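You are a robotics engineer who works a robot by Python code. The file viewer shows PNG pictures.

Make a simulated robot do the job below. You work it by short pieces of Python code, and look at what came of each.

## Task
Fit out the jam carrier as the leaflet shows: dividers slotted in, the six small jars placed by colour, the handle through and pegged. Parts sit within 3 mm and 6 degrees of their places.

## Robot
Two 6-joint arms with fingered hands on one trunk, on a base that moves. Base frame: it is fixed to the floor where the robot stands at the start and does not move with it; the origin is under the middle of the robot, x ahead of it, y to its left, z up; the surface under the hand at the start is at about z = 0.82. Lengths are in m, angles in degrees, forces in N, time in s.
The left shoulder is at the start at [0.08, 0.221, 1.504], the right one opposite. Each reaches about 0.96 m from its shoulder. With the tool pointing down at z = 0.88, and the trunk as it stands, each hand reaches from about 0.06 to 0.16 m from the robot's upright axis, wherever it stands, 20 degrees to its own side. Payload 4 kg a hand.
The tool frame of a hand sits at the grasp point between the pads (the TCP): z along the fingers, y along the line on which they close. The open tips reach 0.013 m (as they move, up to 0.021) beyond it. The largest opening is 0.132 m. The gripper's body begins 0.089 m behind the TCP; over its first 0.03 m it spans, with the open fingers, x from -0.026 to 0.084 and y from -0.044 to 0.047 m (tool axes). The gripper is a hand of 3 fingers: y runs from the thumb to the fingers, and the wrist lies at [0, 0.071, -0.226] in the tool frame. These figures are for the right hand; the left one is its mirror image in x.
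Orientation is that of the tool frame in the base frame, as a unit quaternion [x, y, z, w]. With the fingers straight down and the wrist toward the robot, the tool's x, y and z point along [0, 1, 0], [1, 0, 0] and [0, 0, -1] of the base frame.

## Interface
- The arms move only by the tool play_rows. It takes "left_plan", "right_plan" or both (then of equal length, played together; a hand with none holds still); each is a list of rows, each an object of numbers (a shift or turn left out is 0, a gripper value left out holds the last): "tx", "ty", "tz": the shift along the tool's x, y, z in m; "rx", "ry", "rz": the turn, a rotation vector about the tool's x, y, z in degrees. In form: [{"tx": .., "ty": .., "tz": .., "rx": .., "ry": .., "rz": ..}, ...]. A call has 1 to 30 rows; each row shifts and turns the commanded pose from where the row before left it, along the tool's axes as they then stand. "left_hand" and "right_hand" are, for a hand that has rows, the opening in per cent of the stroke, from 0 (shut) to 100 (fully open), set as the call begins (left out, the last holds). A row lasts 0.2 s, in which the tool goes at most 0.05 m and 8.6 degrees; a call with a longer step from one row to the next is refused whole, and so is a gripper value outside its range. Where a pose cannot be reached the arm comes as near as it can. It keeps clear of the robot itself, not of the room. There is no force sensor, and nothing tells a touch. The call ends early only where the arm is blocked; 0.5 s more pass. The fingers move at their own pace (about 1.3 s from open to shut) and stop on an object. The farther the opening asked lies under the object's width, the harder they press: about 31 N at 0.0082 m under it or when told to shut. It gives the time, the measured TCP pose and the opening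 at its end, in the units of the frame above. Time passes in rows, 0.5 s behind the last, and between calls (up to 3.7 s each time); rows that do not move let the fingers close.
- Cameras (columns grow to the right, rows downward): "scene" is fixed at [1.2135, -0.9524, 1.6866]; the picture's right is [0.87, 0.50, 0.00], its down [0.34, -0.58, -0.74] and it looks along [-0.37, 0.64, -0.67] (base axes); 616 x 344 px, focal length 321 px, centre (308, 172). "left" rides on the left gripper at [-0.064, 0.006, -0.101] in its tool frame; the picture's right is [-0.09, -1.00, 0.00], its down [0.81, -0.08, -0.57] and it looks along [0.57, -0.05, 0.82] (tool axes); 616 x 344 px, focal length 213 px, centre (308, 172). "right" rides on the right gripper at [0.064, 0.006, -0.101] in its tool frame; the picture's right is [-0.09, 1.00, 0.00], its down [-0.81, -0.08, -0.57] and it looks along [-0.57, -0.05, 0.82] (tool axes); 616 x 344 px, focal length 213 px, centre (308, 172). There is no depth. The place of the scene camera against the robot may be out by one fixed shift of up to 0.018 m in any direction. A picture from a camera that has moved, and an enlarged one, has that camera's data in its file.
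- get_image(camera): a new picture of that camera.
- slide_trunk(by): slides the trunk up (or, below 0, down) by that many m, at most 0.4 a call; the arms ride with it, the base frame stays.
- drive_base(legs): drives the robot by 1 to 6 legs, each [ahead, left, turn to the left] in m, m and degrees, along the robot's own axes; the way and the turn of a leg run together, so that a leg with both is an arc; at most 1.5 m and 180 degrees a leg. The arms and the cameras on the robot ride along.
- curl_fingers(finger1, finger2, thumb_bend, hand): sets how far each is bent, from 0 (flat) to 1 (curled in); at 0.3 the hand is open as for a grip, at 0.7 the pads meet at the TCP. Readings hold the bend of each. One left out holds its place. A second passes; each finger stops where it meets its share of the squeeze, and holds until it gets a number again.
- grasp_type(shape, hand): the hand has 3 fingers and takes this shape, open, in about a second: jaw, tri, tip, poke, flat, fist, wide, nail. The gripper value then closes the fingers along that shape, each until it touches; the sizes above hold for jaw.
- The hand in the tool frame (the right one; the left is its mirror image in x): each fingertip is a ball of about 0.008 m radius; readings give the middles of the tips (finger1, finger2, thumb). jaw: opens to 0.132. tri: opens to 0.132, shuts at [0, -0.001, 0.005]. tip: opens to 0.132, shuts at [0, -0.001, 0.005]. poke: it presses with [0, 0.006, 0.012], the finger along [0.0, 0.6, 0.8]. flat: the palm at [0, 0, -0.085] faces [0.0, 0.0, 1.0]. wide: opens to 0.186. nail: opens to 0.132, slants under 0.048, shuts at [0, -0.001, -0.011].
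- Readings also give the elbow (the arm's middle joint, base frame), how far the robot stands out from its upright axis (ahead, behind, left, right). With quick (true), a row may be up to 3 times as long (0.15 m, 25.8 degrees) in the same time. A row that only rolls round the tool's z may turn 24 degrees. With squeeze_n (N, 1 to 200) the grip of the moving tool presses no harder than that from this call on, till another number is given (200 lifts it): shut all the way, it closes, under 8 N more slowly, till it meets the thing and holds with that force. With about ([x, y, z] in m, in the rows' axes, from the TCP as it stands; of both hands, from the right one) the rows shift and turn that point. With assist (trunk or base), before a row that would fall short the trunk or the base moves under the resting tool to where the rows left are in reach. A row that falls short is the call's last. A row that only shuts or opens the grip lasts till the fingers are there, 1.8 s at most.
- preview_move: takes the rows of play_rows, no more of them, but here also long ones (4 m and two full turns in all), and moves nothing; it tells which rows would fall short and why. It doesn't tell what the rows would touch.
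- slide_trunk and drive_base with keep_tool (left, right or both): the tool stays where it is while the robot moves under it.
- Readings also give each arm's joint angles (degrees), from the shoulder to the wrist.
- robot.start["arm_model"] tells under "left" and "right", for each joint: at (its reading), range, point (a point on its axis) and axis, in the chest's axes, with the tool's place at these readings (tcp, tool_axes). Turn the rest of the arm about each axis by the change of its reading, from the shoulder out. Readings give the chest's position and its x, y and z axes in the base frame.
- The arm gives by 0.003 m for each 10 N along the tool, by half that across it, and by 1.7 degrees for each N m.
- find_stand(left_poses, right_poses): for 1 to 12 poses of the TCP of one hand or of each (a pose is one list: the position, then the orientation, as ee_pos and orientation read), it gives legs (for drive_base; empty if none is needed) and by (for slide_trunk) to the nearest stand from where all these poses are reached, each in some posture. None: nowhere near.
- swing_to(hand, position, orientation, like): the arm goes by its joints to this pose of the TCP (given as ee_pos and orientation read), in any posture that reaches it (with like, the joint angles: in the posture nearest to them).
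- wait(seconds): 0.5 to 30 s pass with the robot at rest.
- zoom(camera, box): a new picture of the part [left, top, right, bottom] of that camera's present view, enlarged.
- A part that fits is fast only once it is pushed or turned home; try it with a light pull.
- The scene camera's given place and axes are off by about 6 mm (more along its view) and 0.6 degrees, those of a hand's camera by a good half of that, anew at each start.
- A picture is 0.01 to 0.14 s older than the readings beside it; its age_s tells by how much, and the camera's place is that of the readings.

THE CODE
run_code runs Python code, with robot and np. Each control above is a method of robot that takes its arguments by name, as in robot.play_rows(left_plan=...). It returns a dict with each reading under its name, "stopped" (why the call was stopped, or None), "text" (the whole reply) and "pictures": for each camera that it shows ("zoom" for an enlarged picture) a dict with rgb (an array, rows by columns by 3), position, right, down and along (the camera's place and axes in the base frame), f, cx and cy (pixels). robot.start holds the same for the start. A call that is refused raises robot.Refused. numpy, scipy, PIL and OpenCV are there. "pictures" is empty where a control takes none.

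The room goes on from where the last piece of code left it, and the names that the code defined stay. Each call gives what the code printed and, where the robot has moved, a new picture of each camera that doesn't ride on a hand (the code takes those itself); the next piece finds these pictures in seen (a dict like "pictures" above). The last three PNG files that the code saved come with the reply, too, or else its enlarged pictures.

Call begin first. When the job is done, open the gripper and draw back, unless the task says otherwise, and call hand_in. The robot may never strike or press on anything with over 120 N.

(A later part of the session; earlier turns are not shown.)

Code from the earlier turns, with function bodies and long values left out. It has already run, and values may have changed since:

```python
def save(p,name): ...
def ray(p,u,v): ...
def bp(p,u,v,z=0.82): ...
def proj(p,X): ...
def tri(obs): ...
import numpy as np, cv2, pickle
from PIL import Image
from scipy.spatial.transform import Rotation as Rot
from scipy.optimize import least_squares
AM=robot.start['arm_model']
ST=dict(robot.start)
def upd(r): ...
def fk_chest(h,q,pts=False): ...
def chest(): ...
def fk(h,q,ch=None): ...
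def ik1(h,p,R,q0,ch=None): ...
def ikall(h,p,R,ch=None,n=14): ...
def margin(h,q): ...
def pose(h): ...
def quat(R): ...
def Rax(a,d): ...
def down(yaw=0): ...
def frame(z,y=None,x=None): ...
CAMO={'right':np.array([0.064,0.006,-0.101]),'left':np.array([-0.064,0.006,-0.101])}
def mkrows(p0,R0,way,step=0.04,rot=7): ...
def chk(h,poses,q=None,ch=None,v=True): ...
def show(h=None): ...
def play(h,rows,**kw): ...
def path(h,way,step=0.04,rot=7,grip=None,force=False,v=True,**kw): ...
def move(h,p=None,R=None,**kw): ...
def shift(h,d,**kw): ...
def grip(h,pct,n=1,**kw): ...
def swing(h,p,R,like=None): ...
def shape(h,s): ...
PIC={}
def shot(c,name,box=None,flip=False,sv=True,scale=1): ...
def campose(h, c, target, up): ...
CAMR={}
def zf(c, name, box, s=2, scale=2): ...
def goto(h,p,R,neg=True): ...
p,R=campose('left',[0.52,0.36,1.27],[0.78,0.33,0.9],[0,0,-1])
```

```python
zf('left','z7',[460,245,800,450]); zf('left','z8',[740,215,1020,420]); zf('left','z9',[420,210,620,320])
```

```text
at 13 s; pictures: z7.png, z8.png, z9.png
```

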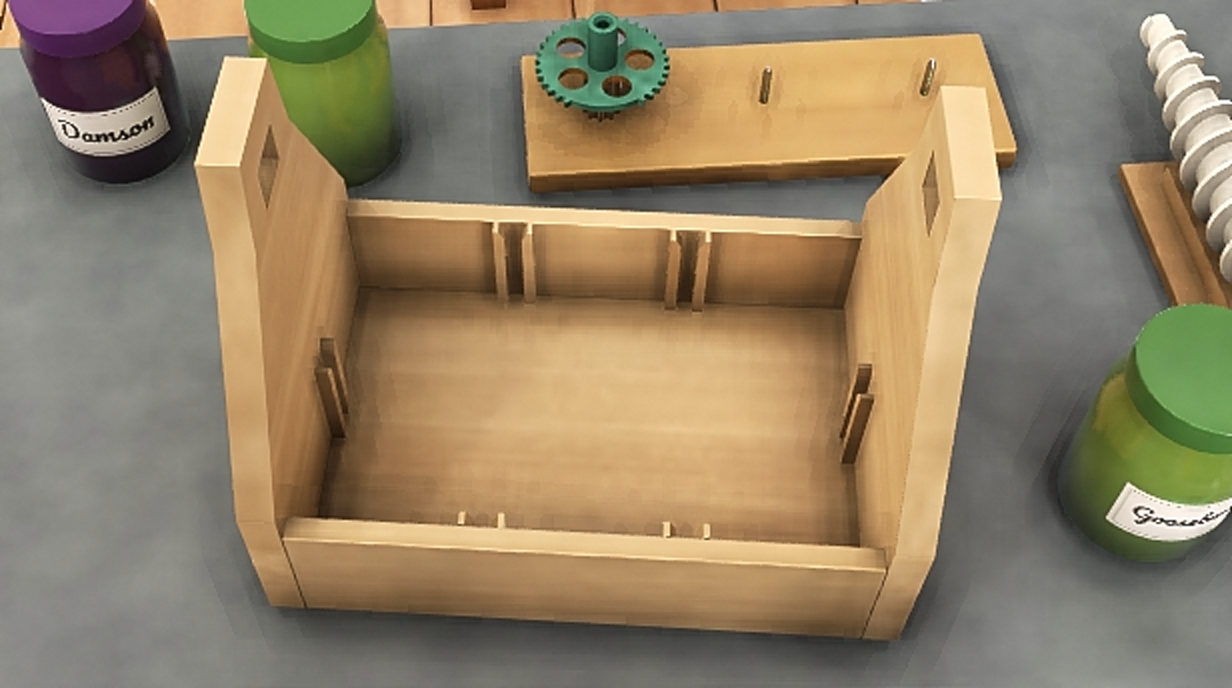

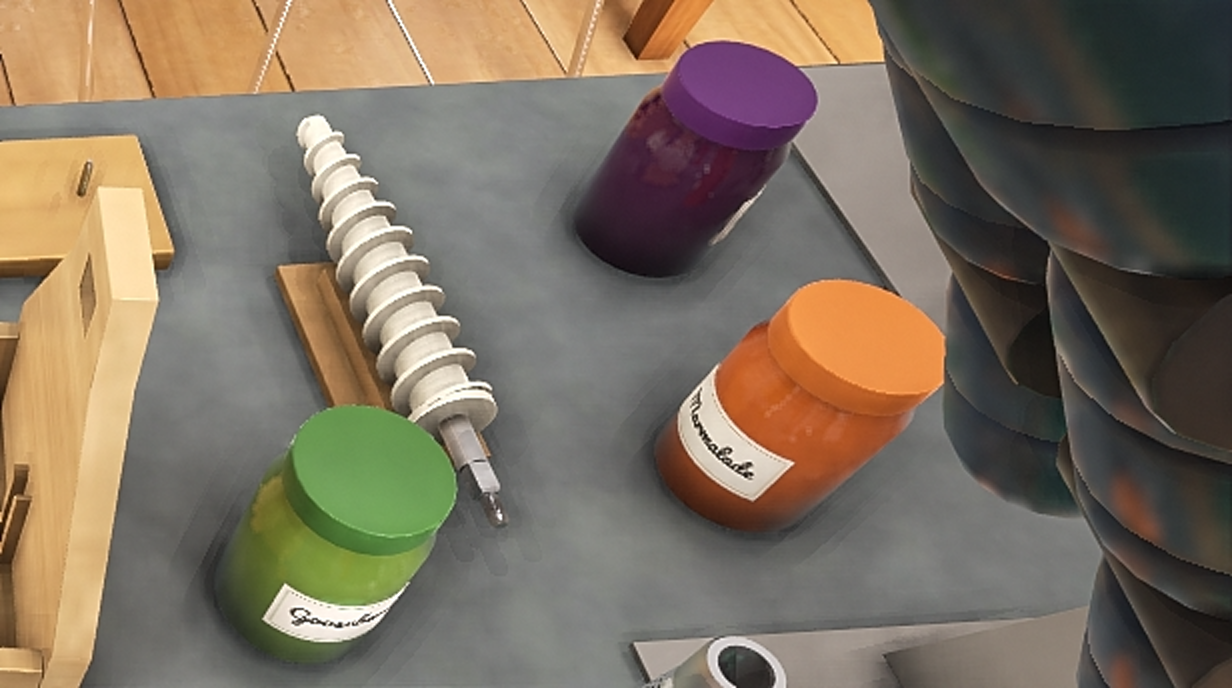

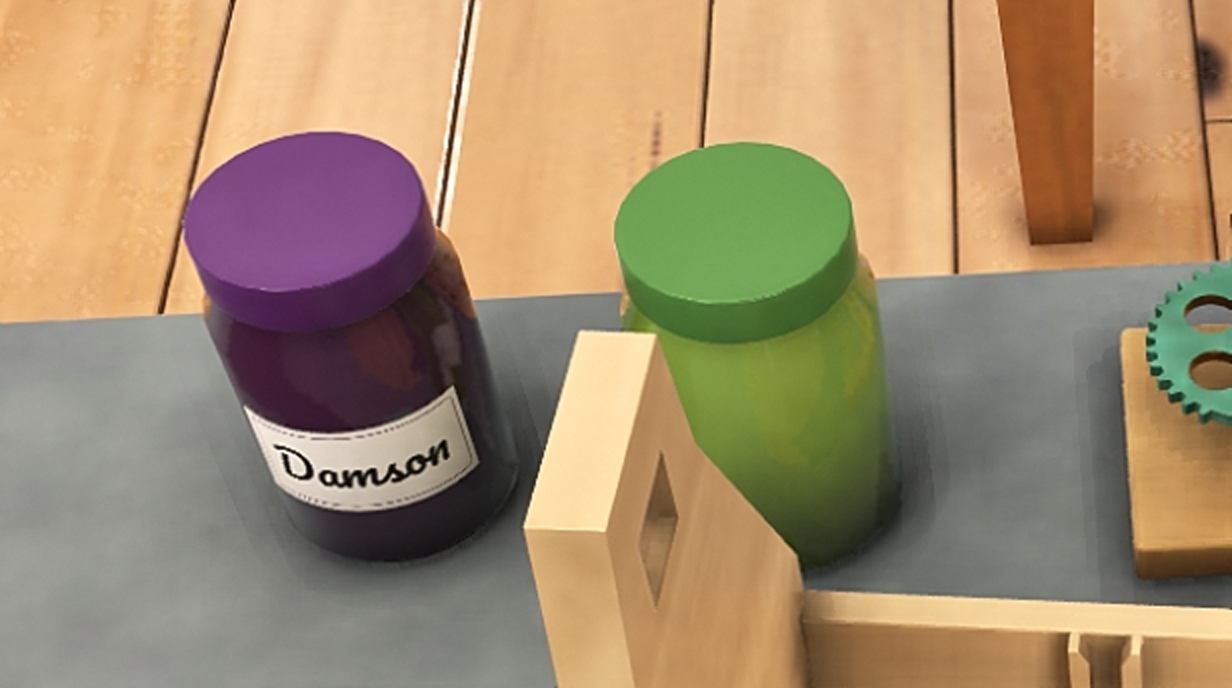

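```python
shot('scene','s1',[60,0,340,240],scale=2); shot('scene','s2',[150,0,270,110],scale=2)
print(ST['stands out'],ST['left_fingertips'],ST['left_bend'])
```

```text
[0.631, 0.29, 0.467, 0.316] [[-0.0125, 0.1014, -0.012], [0.0118, 0.1005, -0.0122], [0.0004, -0.1018, -0.0142]] [0.03, 0.03, 0.21]
at 13 s; pictures: s1.png, s2.png
```

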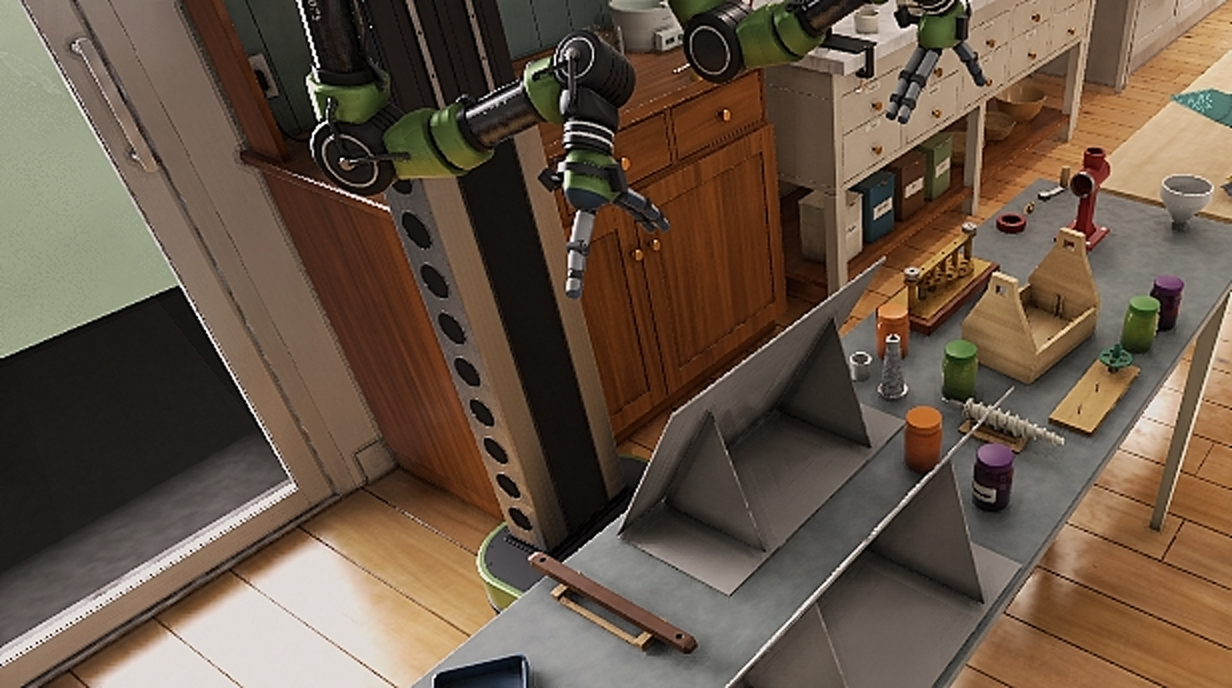

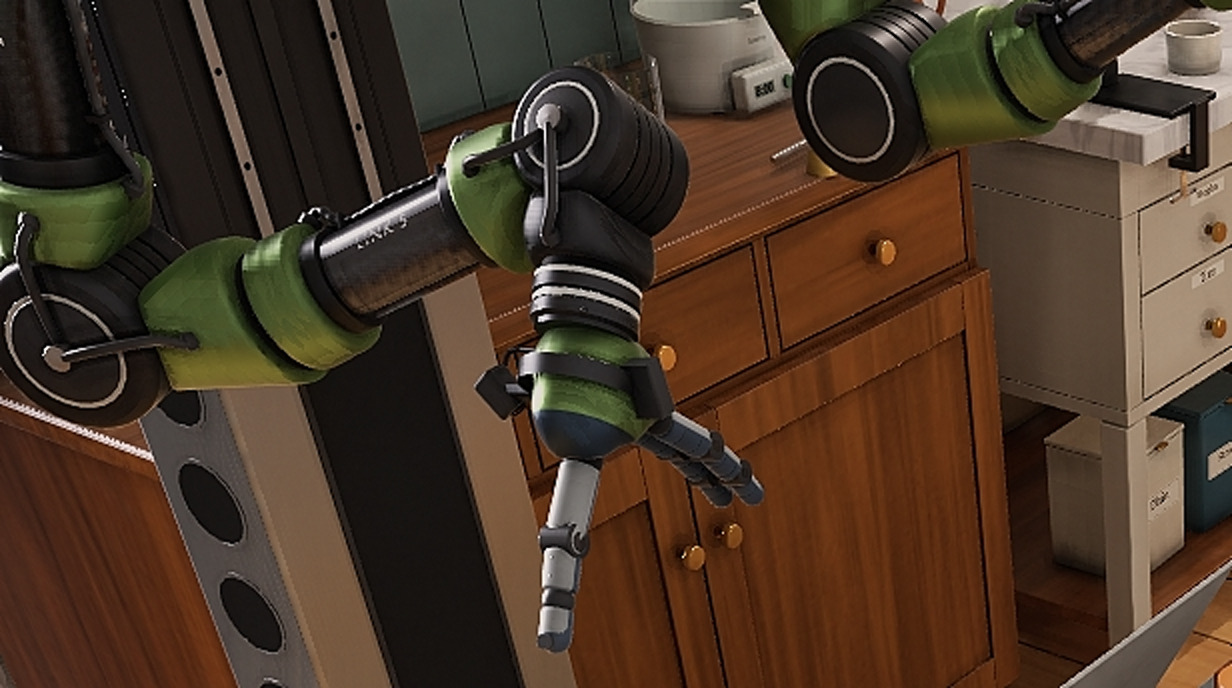

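```python
def ika(h,p,R,ch=None):
    # quick IK: seeds for the two wrist branches
    out=[]
    for q0 in ([10,35,0,70,-30,-90,-90],[10,35,0,70,10,-90,100],[10,35,0,70,-150,90,-30],[10,35,0,70,150,90,60],[10,35,0,70,-20,-90,0]):
        q,e=ik1(h,p,R,q0,ch)
        if e<1 and not any(np.abs(q-o).max()<2 for o in out): out.append(q)
    return out
import time;t0=time.time()
for cz in (1.57,1.45):
  for rel in ([0.45,-0.2],[0.55,-0.2],[0.55,0.0],[0.62,-0.2]):
    for z in (0.88,1.08):
        s=''
        for yaw in (0,45,90,135,180,225,270,315):
            sol=ika('right',[rel[0],rel[1],z],down(yaw),(np.array([0,0,cz]),np.eye(3)))
            s+=' %d:%s'%(yaw,'-' if not sol else '%d'%max(margin('right',q) for q in sol))
        print(cz,rel,z,s)
print(time.time()-t0)
```

```text
1.57 [0.45, -0.2] 0.88  0:- 45:3 90:23 135:52 180:- 225:54 270:27 315:5
1.57 [0.45, -0.2] 1.08  0:- 45:- 90:- 135:24 180:- 225:26 270:1 315:-
1.57 [0.55, -0.2] 0.88  0:12 45:14 90:29 135:55 180:- 225:55 270:32 315:15
1.57 [0.55, -0.2] 1.08  0:- 45:- 90:2 135:27 180:- 225:30 270:5 315:-
1.57 [0.55, 0.0] 0.88  0:- 45:- 90:- 135:46 180:34 225:26 270:48 315:10
1.57 [0.55, 0.0] 1.08  0:- 45:- 90:- 135:18 180:19 225:14 270:21 315:-
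1.57 [0.62, -0.2] 0.88  0:- 45:- 90:10 135:47 180:- 225:49 270:20 315:-
1.57 [0.62, -0.2] 1.08  0:- 45:- 90:8 135:31 180:- 225:33 270:10 315:-
1.45 [0.45, -0.2] 0.88  0:- 45:- 90:7 135:35 180:- 225:37 270:11 315:-
1.45 [0.45, -0.2] 1.08  0:- 45:- 90:- 135:5 180:- 225:8 270:- 315:-
1.45 [0.55, -0.2] 0.88  0:- 45:- 90:12 135:38 180:- 225:41 270:15 315:-
1.45 [0.55, -0.2] 1.08  0:- 45:- 90:- 135:11 180:- 225:13 270:- 315:-
1.45 [0.55, 0.0] 0.88  0:- 45:- 90:4 135:28 180:24 225:17 270:31 315:7
1.45 [0.55, 0.0] 1.08  0:- 45:- 90:- 135:5 180:13 225:9 270:7 315:-
1.45 [0.62, -0.2] 0.88  0:- 45:0 90:18 135:42 180:- 225:44 270:20 315:1
1.45 [0.62, -0.2] 1.08  0:- 45:- 90:- 135:16 180:- 225:18 270:- 315:-
38.159857749938965
at 13 s; pictures: none, as the robot has not moved
```

```python
lib3 = r'''
def _rot(a,th):
    a=np.asarray(a,float); K=np.array([[0,-a[2],a[1]],[a[2],0,-a[0]],[-a[1],a[0],0]]); return np.eye(3)+np.sin(th)*K+(1-np.cos(th))*K@K
def _sp1(a,u,v):
    u=u-a*(a@u); v=v-a*(a@v); return np.arctan2(a@np.cross(u,v),u@v)
_G={}
for _h in ('left','right'):
    m=AM[_h]; A=[np.array(a,float)/max(np.linalg.norm(a),1e-9) for a in m['axis']]; P=[np.array(p) for p in m['point']]; T=np.array(m['tool_axes']).T
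    U,_,Vt=np.linalg.svd(T); T=U@Vt
    _G[_h]=(A,P,T,T.T@(P[5]-np.array(m['tcp'])),np.array(m['at']),np.array(m['range']))
def wrap(x): return (x+180)%360-180
def ikc(h,p,R,ch=None,lim=True):
    c,C=ch or chest(); p=C.T@(np.array(p,float)-c); R=C.T@R
    A,P,T,w,at,rg=_G[h]; W=p+R@w; out=[]
    t1=_sp1(A[0],P[5]-P[1],W-P[1]); R1=_rot(A[0],t1); W1=R1.T@(W-P[1])
    u=P[3]-P[1]; f=P[5]-P[3]; a,b,d=np.linalg.norm(u),np.linalg.norm(f),np.linalg.norm(W1)
    cs=(d*d-a*a-b*b)/(2*a*b)
    if abs(cs)>1: return out
    t0=_sp1(A[3],f,u)
    for s in (1,-1):
        t4=t0+s*np.arccos(cs); R4=_rot(A[3],t4); t2=_sp1(A[1],u+R4@f,W1)
        M=(R1@_rot(A[1],t2)@R4).T@R@T.T; v=M@A[6]
        t60=_sp1(A[5],A[6],A[4]); an=np.arccos(np.clip(v@A[4],-1,1))
        for s2 in (1,-1):
            t6=t60+s2*an; R6=_rot(A[5],t6); t5=_sp1(A[4],R6@A[6],v); M7=(_rot(A[4],t5)@R6).T@M
            t7=_sp1(A[6],A[5],M7@A[5])
            q=wrap(at+np.degrees([t1,t2,0,t4,t5,t6,t7])); q[2]=0
            if q[3]<0: continue
            if (not lim) or margin(h,q)>=0: out.append(q)
    return out
def ikall(h,p,R,ch=None,n=0): return ikc(h,p,R,ch)
def chk(h,poses,q=None,ch=None,v=True):
    q=np.array(ST[h+'_joint angles']) if q is None else np.array(q); mm=999;me=0;mj=0
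    for p,R in poses:
        s=ikc(h,p,R,ch,lim=False)
        if not s: me=99; break
        q1=min(s,key=lambda x:np.abs(wrap(x-q)).sum()); q1=q+wrap(q1-q)
        mj=max(mj,np.abs(q1-q).max()); q=q1; m=margin(h,q); mm=min(mm,m)
        if m<-0.5: me=max(me,10-m)
    if v: print('chk',h,'err %.1f margin %.1f jump %.0f'%(me,mm,mj),np.round(q))
    return me,mm,q
def chest_at(x,y,hd=0,z=None): return (np.array([x+.003,y,ST['chest position'][2] if z is None else z]),Rax('z',hd))
def drive_to(x,y,hd=0,**kw):
    x0,y0,h0=ST['robot x, y, heading']; d=Rax('z',-h0)@np.array([x-x0,y-y0,0])
    legs=[[float(d[0]),float(d[1]),0.0]]
    if abs(hd-h0)>0.7: legs.append([0.,0.,float(hd-h0)])
    r=upd(robot.drive_base(legs=legs,**kw)); print('base',ST['robot x, y, heading'],r['stopped'],'t',ST['t']); return r
def goto(h,p,R,pick=None):
    sol=ikc(h,p,R); q0=np.array(ST[h+'_joint angles'])
    if pick: sol=[s for s in sol if pick(s)]
    sol.sort(key=lambda s:np.abs(s-q0).sum()); q=sol[0]
    print('to',np.round(q),'via',[fk(h,q0+(q-q0)*s)[0].round(3).tolist() for s in (.25,.5,.75)])
    return swing(h,p,R,q)
'''
open('/workdir/lib3.py','w').write(lib3); exec(lib3)
for h in ('left','right'): print(ikc(h,*pose(h)),ST[h+'_joint angles'])
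for bx in (0.15,0.22):
  for z in (0.87,1.0,1.1,1.18):
    print(bx,z,[(yaw,[int(margin('right',q)) for q in ikc('right',[0.76,0.33,z],down(yaw),chest_at(bx,0.33))]) for yaw in (0,45,90,135,180,225,270,315)])
```

```text
[array([  7.2944,  23.1553,   0.    ,  98.7436, 141.4202, 102.861 ,  55.26  ]), array([   7.2944,   23.1553,    0.    ,   98.7436,  -38.5845, -102.8621, -124.7357])] [7.3, 22.9, 0.0, 99.6, -38.5, -103.2, -125.0]
[array([-26.1067, -13.5639,   0.    , 126.9513, 135.0893, 111.0014,  90.8786]), array([ -26.1067,  -13.5639,    0.    ,  126.9513,  -44.9199, -110.9916,  -89.1279])] [-26.3, -14.0, 0.0, 127.6, -45.1, -111.2, -89.1]
0.15 0.87 [(0, []), (45, []), (90, []), (135, []), (180, [13, 36]), (225, [13, 36]), (270, []), (315, [])]
0.15 1.0 [(0, []), (45, []), (90, [14, 14]), (135, [22, 34]), (180, [2, 22]), (225, [2, 22]), (270, [22, 35]), (315, [14, 14])]
0.15 1.1 [(0, []), (45, []), (90, []), (135, [22, 22]), (180, [0, 17]), (225, [0, 16]), (270, [22, 22]), (315, [])]
0.15 1.18 [(0, []), (45, []), (90, []), (135, [13, 13]), (180, [0, 13]), (225, [0, 13]), (270, [13, 13]), (315, [])]
0.22 0.87 [(0, []), (45, []), (90, []), (135, [26, 44]), (180, [11, 37]), (225, [6, 27]), (270, [26, 47]), (315, [])]
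0.22 1.0 [(0, []), (45, []), (90, [4, 4]), (135, [22, 28]), (180, [4, 24]), (225, [0, 17]), (270, [22, 31]), (315, [7, 7])]
0.22 1.1 [(0, []), (45, []), (90, []), (135, [15, 15]), (180, [2, 19]), (225, [12]), (270, [19, 19]), (315, [])]
0.22 1.18 [(0, []), (45, []), (90, []), (135, [6, 6]), (180, [2, 15]), (225, [9]), (270, [9, 9]), (315, [])]
at 13 s; pictures: none, as the robot has not moved
```

```python
path('right',[([0.40,-0.22,1.12],Rax('y',-8)@down(120)),([0.45,-0.30,1.19],down(140))])
move('left',[0.47,0.30,1.19],down(-140))
drive_to(0.0,0.33); drive_to(0.22,0.33); show(); print(ST['stands out'])
```

```text
right at [ 0.4539 -0.2993  1.19  ] err mm [3.9 0.7 0. ] deg [-0.   0.1  0.1] open 0.1845 q [   6.    2.    0.  133.  -21. -100. -156.] t 15.9
left at [0.472  0.2986 1.192 ] err mm [ 2.  -1.4  2. ] deg [0.2 0.1 0.2] open 0.1846 q [   5.    4.    0.  130.  -22.  -99. -156.] t 17.8
base [-0.0023, 0.327, -0.1] None t 20.3
base [0.2161, 0.3329, -0.4] None t 22.7
left p [0.6926 0.6284 1.1898] z [-0.003  0.003 -1.   ] y [-0.764 -0.645 -0.   ] open 0.1846 q [   5.    4.    0.  130.  -22.  -99. -156.]
right p [0.6718 0.0307 1.1903] z [-0.004 -0.002 -1.   ] y [-0.764  0.645  0.002] open 0.1845 q [   6.    2.    0.  133.  -21.  -99. -156.]
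[0.567, 0.29, 0.38, 0.381]
at 23 s; pictures: scene
```

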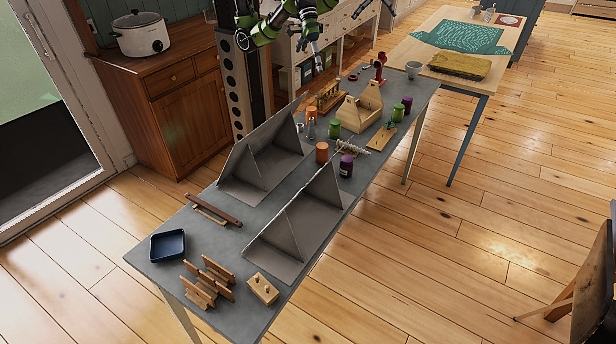

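```python
lib4 = r'''
def viewpose(h,R,target,dist):
    a=R@CAMR[h][:,2]; c=np.array(target,float)-a*dist
    return c-R@CAMO[h],R
def boxaround(h,pts,pad=8):
    t,R=pose(h); W=R@CAMR[h]; p=dict(position=t+R@CAMO[h],right=W[:,0],down=W[:,1],along=W[:,2],f=213.2,cx=308,cy=172)
    uv=proj(p,np.array(pts)); l,t=uv.min(0)-pad; r,b=uv.max(0)+pad
    w=max(r-l,(b-t)*616/344,104); w=min(w,616); hh=w*344/616; cx,cy=(l+r)/2,(t+b)/2
    cx=np.clip(cx,w/2,616-w/2); cy=np.clip(cy,hh/2,344-hh/2)
    return [int(round(cx-w/2)),int(round(cy-hh/2)),int(round(cx+w/2)),int(round(cy+hh/2))]
def look(h,name,pts,pad=8,sv=True,scale=2,flip=False):
    return shot(h,name,boxaround(h,pts,pad),sv=sv,scale=scale,flip=flip)
def cube(c,s):
    return np.array([[c[0]+i*s[0],c[1]+j*s[1],c[2]+k*s[2]] for i in(-1,1) for j in(-1,1) for k in(-1,1)])
def montage(names,out,cols=2,flip=False):
    ims=[np.asarray(PIC[n]['rgb']).astype(np.uint8) if isinstance(n,str) else n for n in names]
    if flip: ims=[i[::-1,::-1] for i in ims]
    while len(ims)%cols: ims.append(np.zeros_like(ims[0]))
    Image.fromarray(np.vstack([np.hstack(ims[i:i+cols]) for i in range(0,len(ims),cols)])).save(out+'.png')
'''
open('/workdir/lib4.py','w').write(lib4); exec(lib4)
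p=PIC['z7']
def unf(u,v,s=2): return 616-u/s,344-v/s
for u,v in [(271,605),(900,638)]: print(bp(p,*unf(u,v)))
CC=np.array([0.76,0.32,0.88]); CB=cube([0.76,0.32,0.885],[0.065,0.105,0.065])
for yaw in (100,135,180,225,270):
    pp,R=viewpose('right',down(yaw),CC,0.36); print(yaw,pp,np.round(ikc('right',pp,R)).tolist())
```

```text
[0.734  0.4375 0.82  ]
[0.6976 0.2296 0.82  ]
100 [0.6177 0.3083 1.0735] []
135 [0.6501 0.2288 1.0735] [[-29.0, -3.0, 0.0, 116.0, 141.0, 98.0, 63.0], [-29.0, -3.0, 0.0, 116.0, -39.0, -98.0, -117.0]]
180 [0.7468 0.1779 1.0735] [[-10.0, 3.0, 0.0, 110.0, -7.0, -73.0, -170.0]]
225 [0.8512 0.2101 1.0735] [[-6.0, 21.0, 0.0, 86.0, -155.0, 75.0, -39.0], [-6.0, 21.0, 0.0, 86.0, 25.0, -75.0, 141.0]]
270 [0.9021 0.3068 1.0735] [[-12.0, 41.0, 0.0, 53.0, -141.0, 85.0, -79.0], [-12.0, 41.0, 0.0, 53.0, 39.0, -85.0, 101.0]]
at 23 s; pictures: none, as the robot has not moved
```

```python
CC=np.array([0.783,0.322,0.88]); CB=np.array([0.783,0.322,0])+cube([0,0,0.895],[0.07,0.108,0.078])@Rax('z',-10).T
for i,R in enumerate([down(165),Rax('y',-15)@down(130),Rax('y',-15)@down(100)]):
    pp,R=viewpose('right',R,CC,0.37); move('right',pp,R); upd(robot.wait(seconds=0.5))
    look('right','cr%d'%i,CB); shot('right','cr%df'%i,sv=False)
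```

```text
right at [0.7308 0.1839 1.0793] err mm [-0.6  1.2 -2.4] deg [ 0.3  0.  -0.2] open 0.1845 q [ -14.    1.    0.  113.  -18.  -78. -153.] t 25.0
right at [0.6127 0.2372 1.044 ] err mm [-0.1 -0.3  0.8] deg [-0.1 -0.3  0.5] open 0.1845 q [-41. -16.   0. 120. -50. -91. -93.] t 27.2
Traceback (most recent call last):
  File "code18", line 4, in <module>
    pp,R=viewpose('right',R,CC,0.37); move('right',pp,R); upd(robot.wait(seconds=0.5))
                                      ~~~~^^^^^^^^^^^^^^
RuntimeError: path not reachable err 12.9 q [ -51.   -4.    0.  109.  -46. -118.  -62.]
at 28 s; pictures: scene, cr0.png, cr1.png
```

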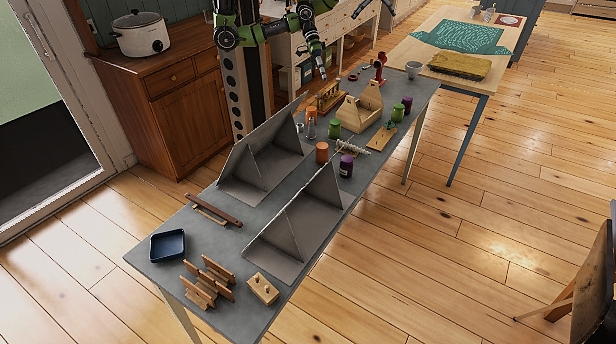

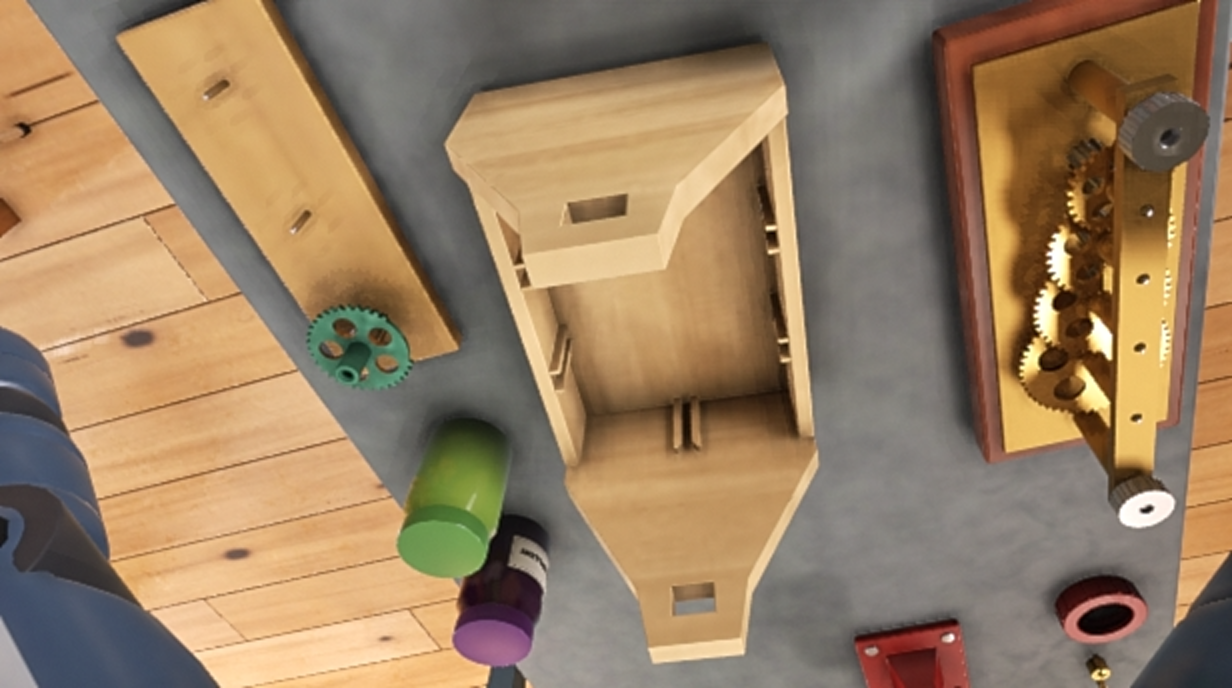

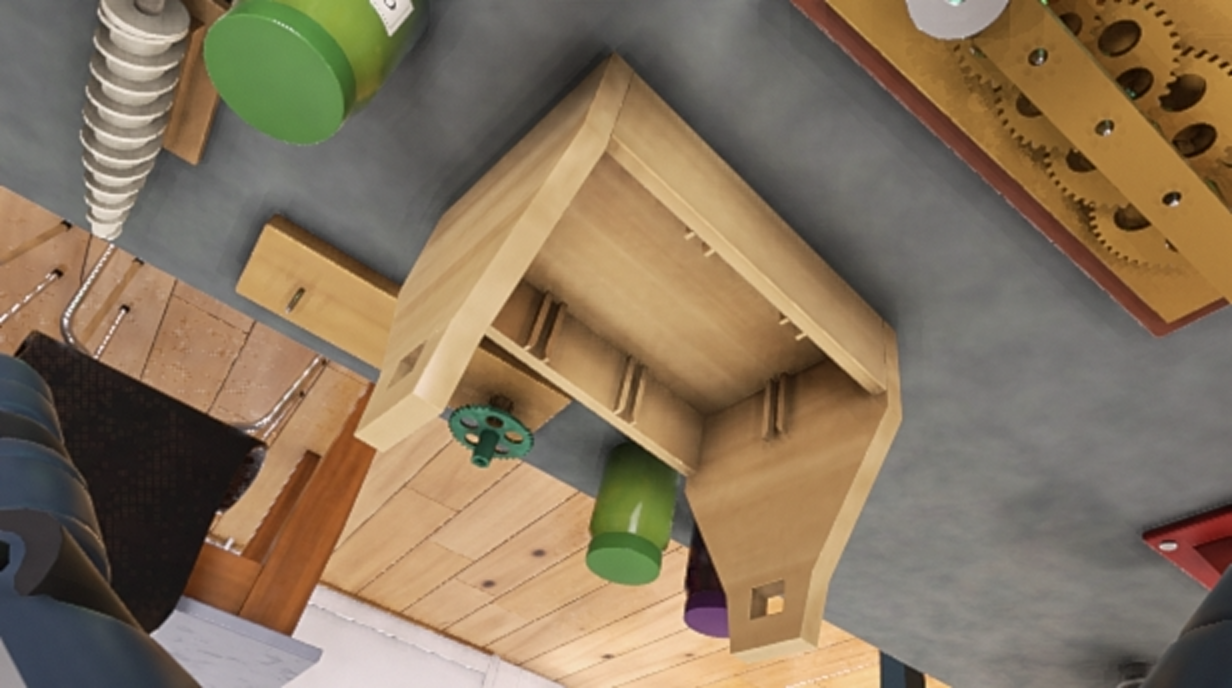

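```python
move('right',[0.70,0.12,1.17],down(150))
goto('right',[0.80,0.12,1.17],down(225),pick=lambda s:s[5]<0)
for i,R in zip((2,3,4),[down(215),down(255),Rax('y',-12)@down(285)]):
    pp,R=viewpose('right',R,CC,0.37)
    try: move('right',pp,R)
    except RuntimeError as e: print(e); continue
    upd(robot.wait(seconds=0.5))
    look('right','cr%d'%i,CB); shot('right','cr%df'%i,sv=False)
```

```text
right at [0.6969 0.1146 1.172 ] err mm [-3.1 -5.4  2. ] deg [-0.1 -0.1  0.2] open 0.1845 q [  -7.    3.    0.  128.  -23.  -96. -153.] t 29.3
to [  5.  18.   0. 106.  30. -96. 141.] via [[0.801, 0.196, 1.213], [0.885, 0.143, 1.257], [0.872, 0.072, 1.212]]
None
right p [0.8002 0.1209 1.1697] z [ 0. -0. -1.] y [-0.706 -0.708  0.   ] open 0.1845 q [  5.  18.   0. 107.  30. -96. 141.]
right at [0.8571 0.1918 1.0826] err mm [ 0.5 -1.2  0.9] deg [ 0.2  0.  -0.2] open 0.1845 q [ -5.  20.   0.  88.  20. -74. 150.] t 37.0
right at [0.9219 0.2703 1.0807] err mm [-0.4 -0.1 -1. ] deg [-0.5 -0.1  0.2] open 0.1845 q [ -9.  39.   0.  57.  36. -80. 112.] t 39.4
right at [0.884  0.3468 1.1082] err mm [-0.3 -0.2  0.5] deg [ 0.2 -0.1  0. ] open 0.1845 q [-17.  33.   0.  71.  37. -92.  93.] t 41.9
at 42 s; pictures: scene, cr2.png, cr3.png, cr4.png
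```

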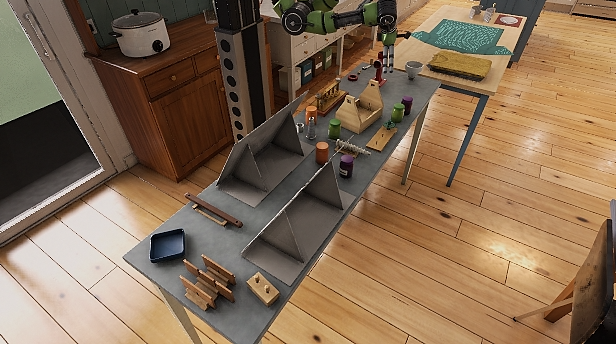

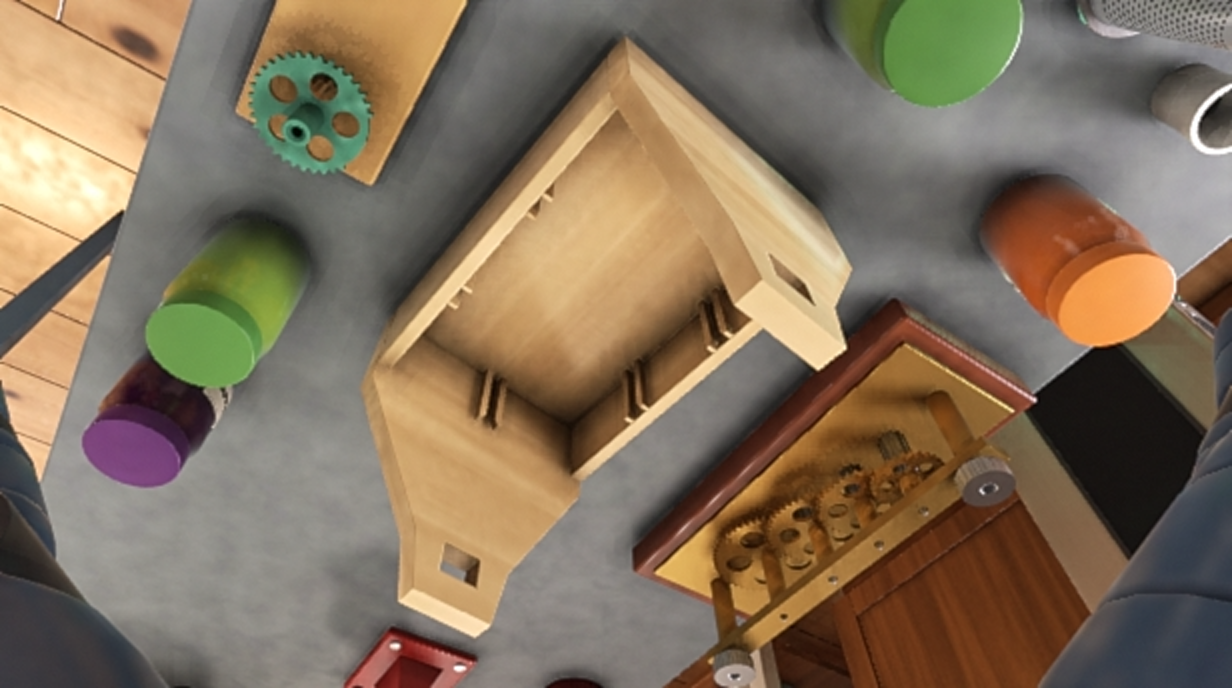

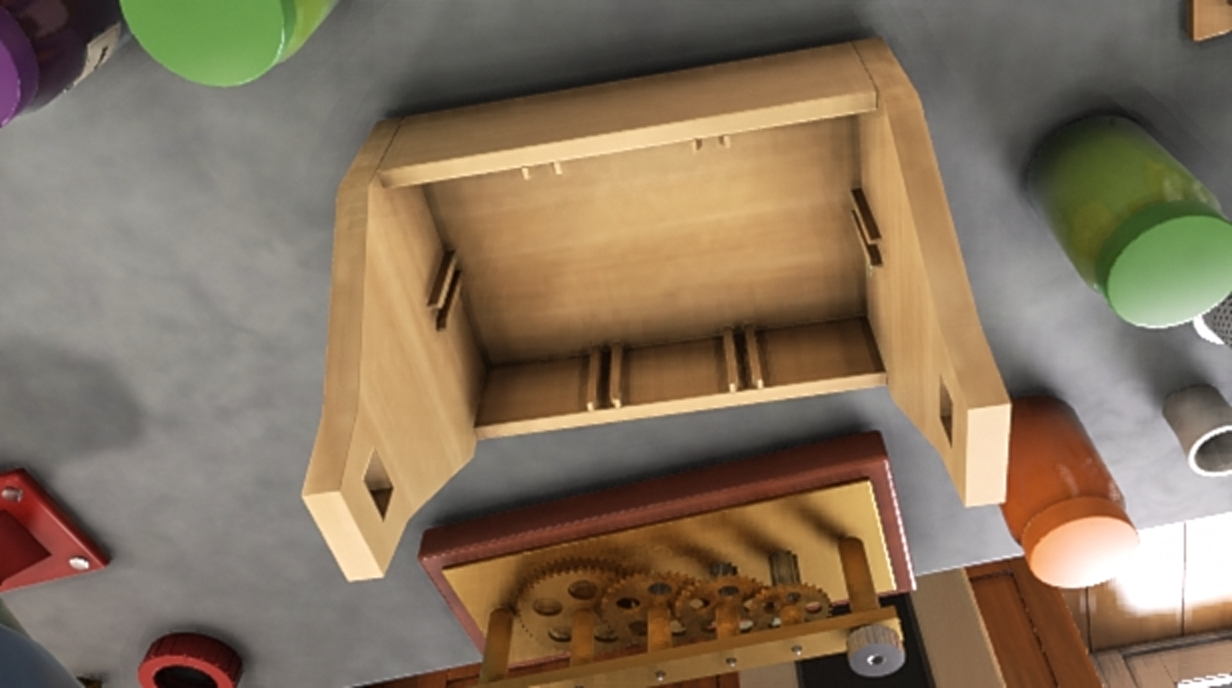

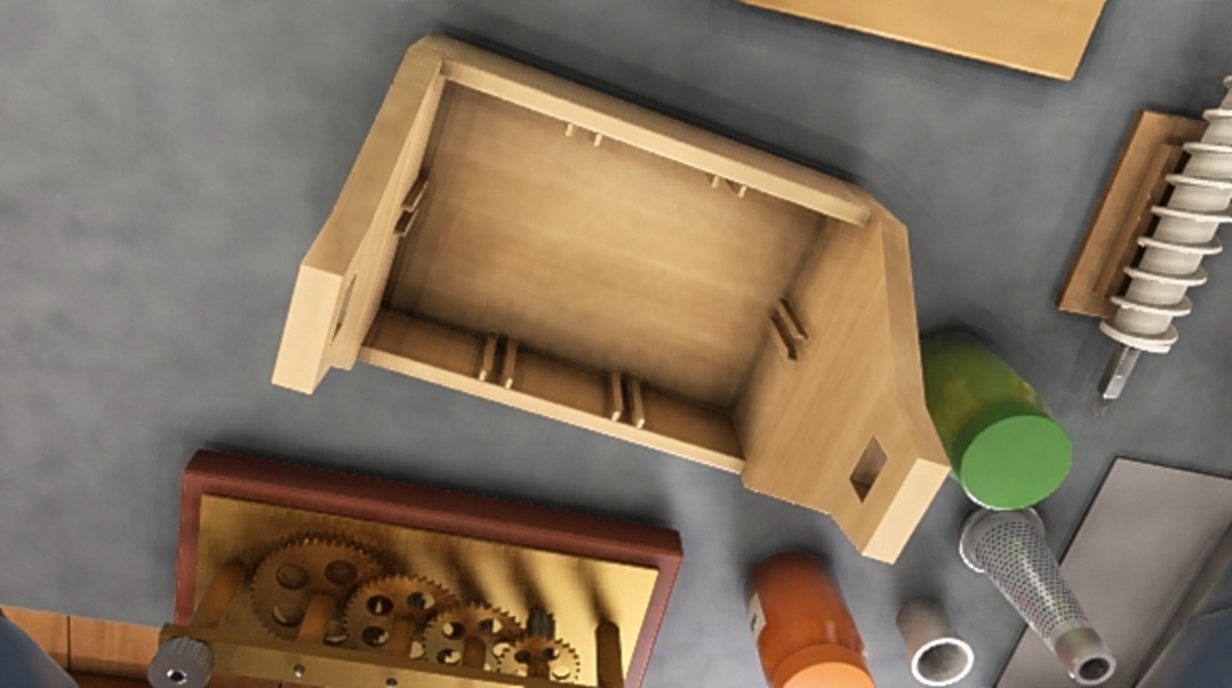

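```python
path('right',[([0.86,0.2,1.17],down(250)),([0.74,0.0,1.19],down(225))])
def views(h,lst,pre,tg=None,d=0.37,pts=None):
    for i,R in lst:
        pp,R=viewpose(h,R,CC if tg is None else tg,d)
        try: move(h,pp,R)
        except RuntimeError as e: print(e); continue
        upd(robot.wait(seconds=0.5))
        look(h,pre+'%d'%i,CB if pts is None else pts,sv=False); shot(h,pre+'%df'%i,sv=False)
views('left',[(0,down(-165)),(1,Rax('y',-15)@down(-135))],'cl')
move('left',[0.70,0.53,1.17],down(-150))
goto('left',[0.80,0.53,1.17],down(135),pick=lambda s:s[5]<0)
views('left',[(2,down(145)),(3,down(105)),(4,Rax('y',-12)@down(75))],'cl')
montage(['cl0','cl1','cl2','cl3','cl4'],'m')
```

```text
right at [0.736  0.0008 1.1898] err mm [-4.   0.8 -0.2] deg [ 0.1 -0.  -0.2] open 0.1845 q [  22.   15.    0.  116.   39. -108.  133.] t 46.1
left at [0.7341 0.4624 1.0812] err mm [ 2.2  1.3 -0.7] deg [-0.2 -0.  -0. ] open 0.1846 q [ -16.    2.    0.  112.  -20.  -79. -151.] t 48.5
left at [0.6208 0.4156 1.0474] err mm [-0.  -1.4  1.8] deg [ 0.2 -0.1  0.1] open 0.1846 q [-41. -14.   0. 119. -50. -89. -96.] t 50.6
left at [0.7019 0.5306 1.1677] err mm [ 1.9  0.6 -2.3] deg [-0.   0.4  0.2] open 0.1846 q [  -9.    3.    0.  127.  -24.  -97. -151.] t 52.6
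to [  4.  18.   0. 107.  29. -95. 142.] via [[0.805, 0.451, 1.21], [0.888, 0.506, 1.255], [0.873, 0.577, 1.211]]
None
left p [0.8021 0.5301 1.1709] z [-0.002 -0.001 -1.   ] y [-0.709  0.705  0.001] open 0.1846 q [  4.  18.   0. 108.  29. -96. 142.]
left at [0.8545 0.4515 1.0794] err mm [-2.3  0.9 -2.5] deg [ 0.2 -0.  -0.1] open 0.1846 q [ -7.  20.   0.  89.  18. -73. 152.] t 60.1
left at [0.923  0.3733 1.0819] err mm [0.9 0.2 0. ] deg [-0.2  0.3  0.3] open 0.1846 q [-10.  40.   0.  56.  36. -79. 114.] t 62.3
left at [0.8819 0.294  1.1104] err mm [-2.  -2.7  2.6] deg [ 0.1 -0.2  0.1] open 0.1846 q [-19.  34.   0.  71.  36. -90.  94.] t 64.3
at 65 s; pictures: scene, m.png
```

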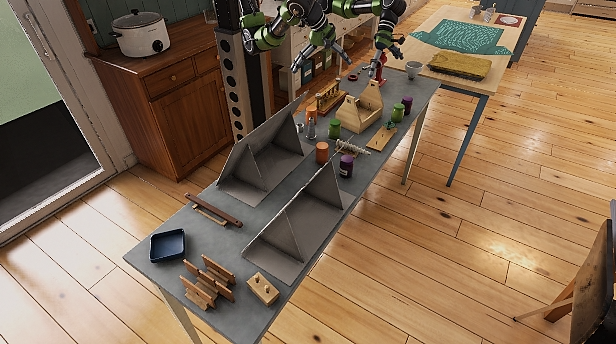

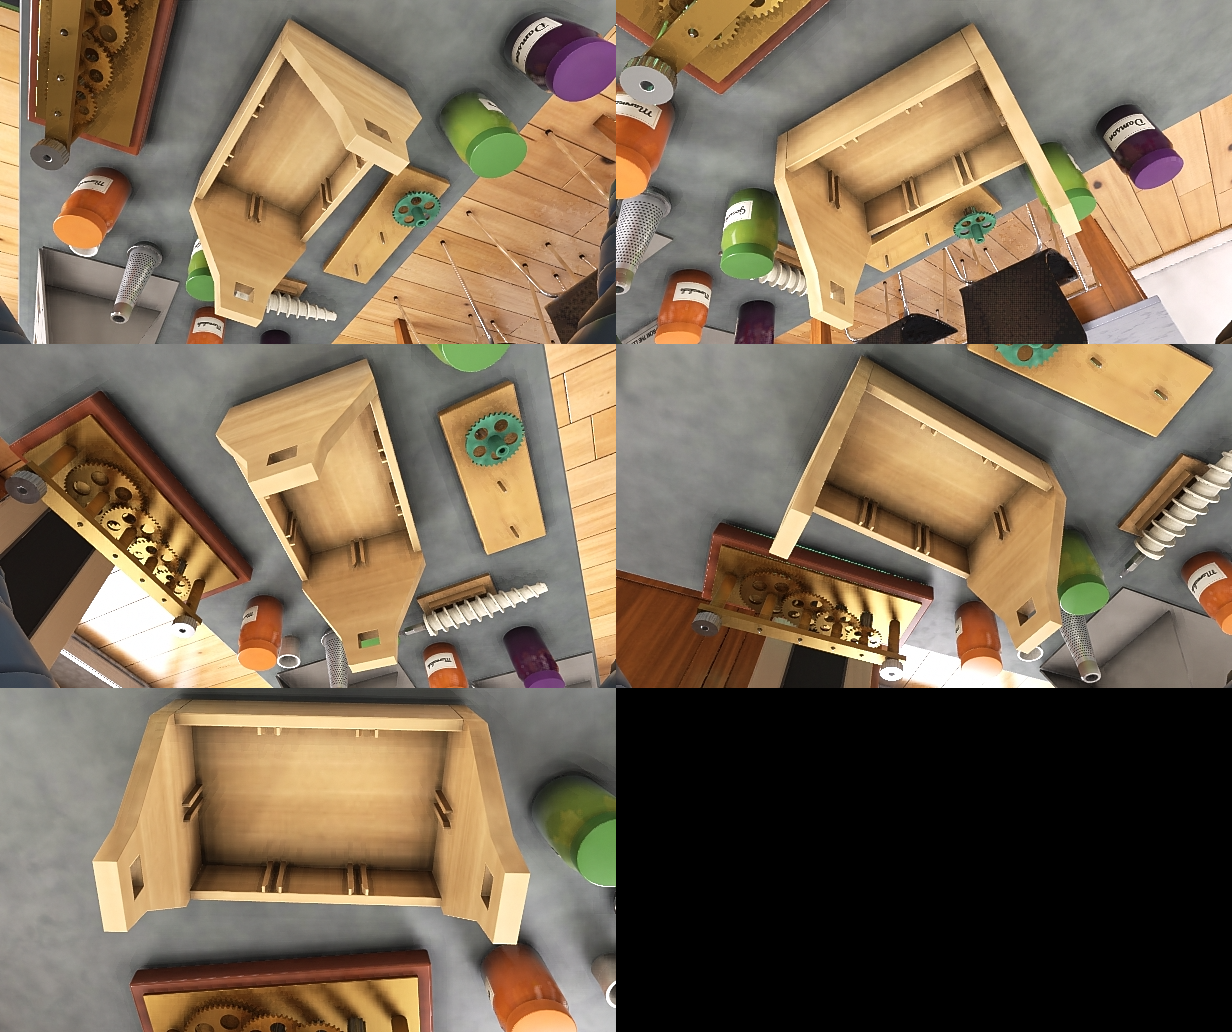

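```python
path('left',[([0.86,0.45,1.17],down(110)),([0.72,0.64,1.19],down(135))])
lib5 = r'''
from scipy.spatial import ConvexHull
from scipy.ndimage import map_coordinates, gaussian_filter
def hull(V):
    e=ConvexHull(np.array(V,float)).equations; return np.unique(e.round(7),axis=0)
def boxv(x0,x1,y0,y1,z0,z1): return np.array([[x,y,z] for x in(x0,x1) for y in(y0,y1) for z in(z0,z1)],float)
def boxe(x0,x1,y0,y1,z0,z1):
    V=boxv(x0,x1,y0,y1,z0,z1); return [(V[i],V[i^b]) for i in range(8) for b in(1,2,4) if not i&b]
def occluded(o,X,solids,eps=0.0004):
    D=X-o; occ=np.zeros(len(X),bool)
    for e in solids:
        n=e[:,:3]; a=n@o+e[:,3]+eps; b=D@n.T
        with np.errstate(divide='ignore',invalid='ignore'): t=-a/b
        t0=np.where(b<0,t,-np.inf).max(1); t1=np.where(b>0,t,np.inf).min(1)
        occ|=(np.maximum(t0,0)<np.minimum(t1,1))&~((b==0)&(a>0)).any(1)
    return occ
def carrier_model(d,solids=False):
    L,te,W,ts,hs,hk,hn,wn,H,hw,hb,ht,tf,ys,g,rt,rd,rh=[d[k] for k in CK]
    E=[];S=[]; Li=L-te; Wi=W-ts
    prof=[(W,0),(W,hk),(wn,hn),(wn,H),(-wn,H),(-wn,hn),(-W,hk),(-W,0)]; hole=[(hw,hb),(hw,ht),(-hw,ht),(-hw,hb)]
    for s in(1,-1):
        for y in (L,Li):
            for i in range(8):
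                a,b=prof[i],prof[(i+1)%8]
                if y==Li and i in(0,6,7): continue
                E.append(([a[0],s*y,a[1]],[b[0],s*y,b[1]]))
            for i in range(4):
                a,b=hole[i],hole[(i+1)%4]; E.append(([a[0],s*y,a[1]],[b[0],s*y,b[1]]))
        for a in prof[1:7]+hole: E.append(([a[0],s*L,a[1]],[a[0],s*Li,a[1]]))
        E+=[([s*W,-L,0],[s*W,L,0]),([s*W,-Li,hs],[s*W,Li,hs]),([s*Wi,-Li,hs],[s*Wi,Li,hs]),([s*Wi,-Li,tf],[s*Wi,Li,tf]),([-Wi,s*Li,tf],[Wi,s*Li,tf])]
        for s2 in(1,-1):
            E+=[([s*Wi,s2*Li,tf],[s*Wi,s2*Li,hs]),([s*W,s2*Li,0],[s*W,s2*Li,hs])]
            for o in (g,g+rt):
                E.append(([s2*o,s*(Li-rd),tf],[s2*o,s*(Li-rd),rh]))
                for s3 in(1,-1): E.append(([s*(Wi-rd),s3*ys+s2*o,tf],[s*(Wi-rd),s3*ys+s2*o,rh]))
            if solids:
                S.append(boxv(s2*g,s2*(g+rt),s*Li,s*(Li-rd),tf,rh))
                for s3 in(1,-1): S.append(boxv(s*Wi,s*(Wi-rd),s3*ys+s2*g,s3*ys+s2*(g+rt),tf,rh))
        if solids:
            S.append([[a[0],s*y,a[1]] for y in(L,Li) for a in prof[:3]+prof[5:]])
            S+=[boxv(-wn,wn,s*L,s*Li,hn-.003,hb),boxv(-wn,wn,s*L,s*Li,ht,H),boxv(hw,wn,s*L,s*Li,hn-.003,H),boxv(-hw,-wn,s*L,s*Li,hn-.003,H),boxv(s*W,s*Wi,-L,L,0,hs)]
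    if solids: return [hull(v) for v in S+[boxv(-W,W,-L,L,0,tf)]]
    return np.array(E,float)
CK='L te W ts hs hk hn wn H hw hb ht tf ys g rt rd rh'.split()
MOUNT={'left':np.zeros(6),'right':np.zeros(6),'scene':np.zeros(6)}
def cam(p,m=None,e=None):
    # picture with corrected pose: m = mount offset, e = per-view offset (both in camera axes)
    m=MOUNT[p['cam']] if m is None else m
    if e is None: e=p.get('e',0)
    m=m+e
    W=np.array([p['right'],p['down'],p['along']]).T; U,_,Vt=np.linalg.svd(W); W=U@Vt
    o=np.array(p['position'])+W@m[:3]; W=W@Rot.from_rotvec(m[3:6]).as_matrix()
    return dict(position=o,right=W[:,0],down=W[:,1],along=W[:,2],f=p['f'],cx=p['cx'],cy=p['cy'],rgb=p['rgb'])
def C(n): return cam(PIC[n])
def findedges(c,Ew,vis,R=4,sp=7,thr=3.0):
    # Ew: edges in world; vis(Xw)->bool; returns edge index, t, found uv, normal, strength
    if '_g' not in c: c['_g']=np.sqrt(np.asarray(c['rgb'],float)*255)
    img=c['_g']; I=[];T=[]
    za=(Ew-c['position'])@c['along']; uv=proj(c,Ew); ln=np.linalg.norm(uv[:,1]-uv[:,0],axis=1)
    for i in range(len(Ew)):
        if ln[i]<7 or za[i].min()<0.01: continue
        n=int(min(max(1,ln[i]//sp),60)); I+=[i]*n; T+=list((np.arange(n)+.5)/n)
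    if not I: return None
    I=np.array(I);T=np.array(T); X=Ew[I,0]+(Ew[I,1]-Ew[I,0])*T[:,None]; U=proj(c,X)
    k=vis(X)&(U[:,0]>R+3)&(U[:,0]<613-R)&(U[:,1]>R+3)&(U[:,1]<341-R)
    I,T,U=I[k],T[k],U[k]
    if not len(I): return None
    t=(uv[I,1]-uv[I,0])/ln[I,None]; n=np.c_[-t[:,1],t[:,0]]
    s=np.arange(-R-1,R+1.01,.25); a=np.arange(-2,3.)
    Q=U[:,None,None]+n[:,None,None]*s[None,:,None,None]+t[:,None,None]*a[None,None,:,None]
    V=np.stack([map_coordinates(img[...,ch],[Q[...,1]-.5,Q[...,0]-.5],order=1,mode='nearest').mean(2) for ch in range(3)],-1)
    G=np.linalg.norm(V[:,6:]-V[:,:-6],axis=2)/1.5; s=s[3:-3]
    j=(G*np.exp(-.5*(s/(R*.9))**2)).argmax(1); r=np.arange(len(I))
    for _ in range(3):
        jj=np.clip(j[:,None]+[-1,0,1],0,len(s)-1); j=jj[r,G[r[:,None],jj].argmax(1)]
    ok=(j>0)&(j<len(s)-1)&(G[r,j]>thr); j=np.clip(j,1,len(s)-2)
    g0,g1,g2=G[r,j-1],G[r,j],G[r,j+1]; off=s[j]+.25*np.clip((g0-g2)/(2*(g0-2*g1+g2)-1e-9),-1,1)
    return I[ok],T[ok],(U+n*off[:,None])[ok],n[ok],g1[ok]
def edgeres(c,Ew,ob):
    I,T,U,n,g=ob; X=Ew[I,0]+(Ew[I,1]-Ew[I,0])*T[:,None]
    return ((proj(c,X)-U)*n).sum(1)
def rob(r,s=0.6): return np.sign(r)*np.sqrt(np.log1p((r/s)**2))
def draw(c,items,scale=2,img=None):
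    im=cv2.resize(np.ascontiguousarray(np.asarray(c['rgb']).astype(np.uint8)),None,fx=scale,fy=scale,interpolation=cv2.INTER_CUBIC) if img is None else img
    for Ew,vis,col in items:
        for e in Ew:
            if ((e-c['position'])@c['along']).min()<0.005: continue
            n=int(np.clip(np.linalg.norm(np.diff(proj(c,e),axis=0))*scale/5,2,400)); X=e[0]+(e[1]-e[0])*np.linspace(0,1,n)[:,None]
            if vis is not None: X=X[vis(X)]
            for u,v in proj(c,X)*scale:
                if 0<=u<im.shape[1] and 0<=v<im.shape[0]: im[int(v),int(u)]=col
    return im
def tf(P,X): return np.asarray(X)@P[1].T+P[0]
def itf(P,X): return (np.asarray(X)-P[0])@P[1]
def visf(c,objs):
    def f(X):
        o=np.zeros(len(X),bool)
        for P,S in objs: o|=occluded(itf(P,c['position']),itf(P,X),S)
        return ~o
    return f
'''
open('/workdir/lib5.py','w').write(lib5); exec(lib5)
picks={'cr3':[('W,L,0',380,120),('W,-L,0',886,40),('wn,L,H',304,493),('wn,L-te,H',340,489),('-wn,L,H',349,581),('-wn,L-te,H',384,577),('wn,te-L,H',967,406),('wn,-L,H',1010,404),('-wn,te-L,H',966,506),('-wn,-L,H',1006,503),('W,L,hk',338,187),('W,-L,hk',920,95),('W-ts,L-te,hs',386,187),('W-ts,te-L,hs',876,109),('hw,L-te,hb',377,447),('hw,L-te,ht',364,474),('-hw,L-te,hb',392,487),('-hw,L-te,ht',383,521),('wn,L,hn',322,415),('-W,L-te,hs',476,440),('-W,te-L,hs',886,385),('ts-W+rd,ys+g+rt/2,tf',595,350),('ts-W+rd,ys-g-rt/2,tf',617,347),('ts-W+rd,ys+g+rt/2,rh',591,403),('ts-W+rd,ys-g-rt/2,rh',615,400),('ts-W+rd,-ys+g+rt/2,tf',728,332),('ts-W+rd,-ys-g-rt/2,tf',750,329)],
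'cr0':[('W,-L,0',475,93),('-W,-L,0',769,43),('W,-L,hk',446,146),('-W,-L,hk',786,86),('wn,-L,H',524,254),('-wn,-L,H',659,234),('-wn,te-L,H',667,268),('wn,te-L,H',531,289),('-wn,-L,hn',677,186),('hw,-L,hb',568,202),('-hw,-L,hb',627,193),('hw,-L,ht',571,224),('-hw,-L,ht',627,215),('wn,L,H',653,663),('-wn,L,H',745,654),('W-ts,L-te,tf',586,415),('ts-W,L-te,tf',786,391),('g+rt/2,L-te-rd,tf',677,399),('-g-rt/2,L-te-rd,tf',694,397)],
'cr1':[('-W,-L,0',615,53),('-W,L,0',893,329),('wn,-L,H',356,435),('-wn,-L,H',411,392),('-wn,te-L,H',441,411),('wn,te-L,H',379,451),('W-ts,L-te,tf',704,414)]}
d0=dict(L=.105,te=.012,W=.068,ts=.007,hs=.05,hk=.058,hn=.115,wn=.02,H=.15,hw=.01,hb=.12,ht=.14,tf=.008,ys=.031,g=.003,rt=.002,rd=.004,rh=.045)
def f(x):
    d=dict(zip(CK,x[4:])); P=(x[:3],Rax('z',x[3])); r=[]
    for n,l in picks.items():
        for e,u,v in l: r+=list(proj(PIC[n],tf(P,np.array(eval(e,{},d))))-[u/2,v/2])
    return np.r_[r,(x[4:]-[d0[k] for k in CK])*30,(x[4+CK.index('rt')]-.002)*3000]
s=least_squares(f,np.r_[.783,.322,.82,-10,[d0[k] for k in CK]]); print(s.x[:4],dict(zip(CK,(s.x[4:]*1000).round(1).tolist())),np.std(s.fun))
X0=s.x.copy()
```

```text
left at [0.7204 0.6428 1.1892] err mm [ 0.4  2.8 -0.8] deg [-0.   0.1 -0.1] open 0.1846 q [  21.   12.    0.  120.   38. -108.  134.] t 68.5
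[  0.785    0.3189   0.8221 -10.8797] {'L': 103.2, 'te': 11.2, 'W': 68.7, 'ts': 8.2, 'hs': 46.7, 'hk': 59.2, 'hn': 131.0, 'wn': 20.6, 'H': 163.1, 'hw': 9.3, 'hb': 133.8, 'ht': 147.9, 'tf': 5.4, 'ys': 31.8, 'g': 4.3, 'rt': 2.0, 'rd': 0.9, 'rh': 44.1} 1.3530403350559423
at 68 s; pictures: scene
```

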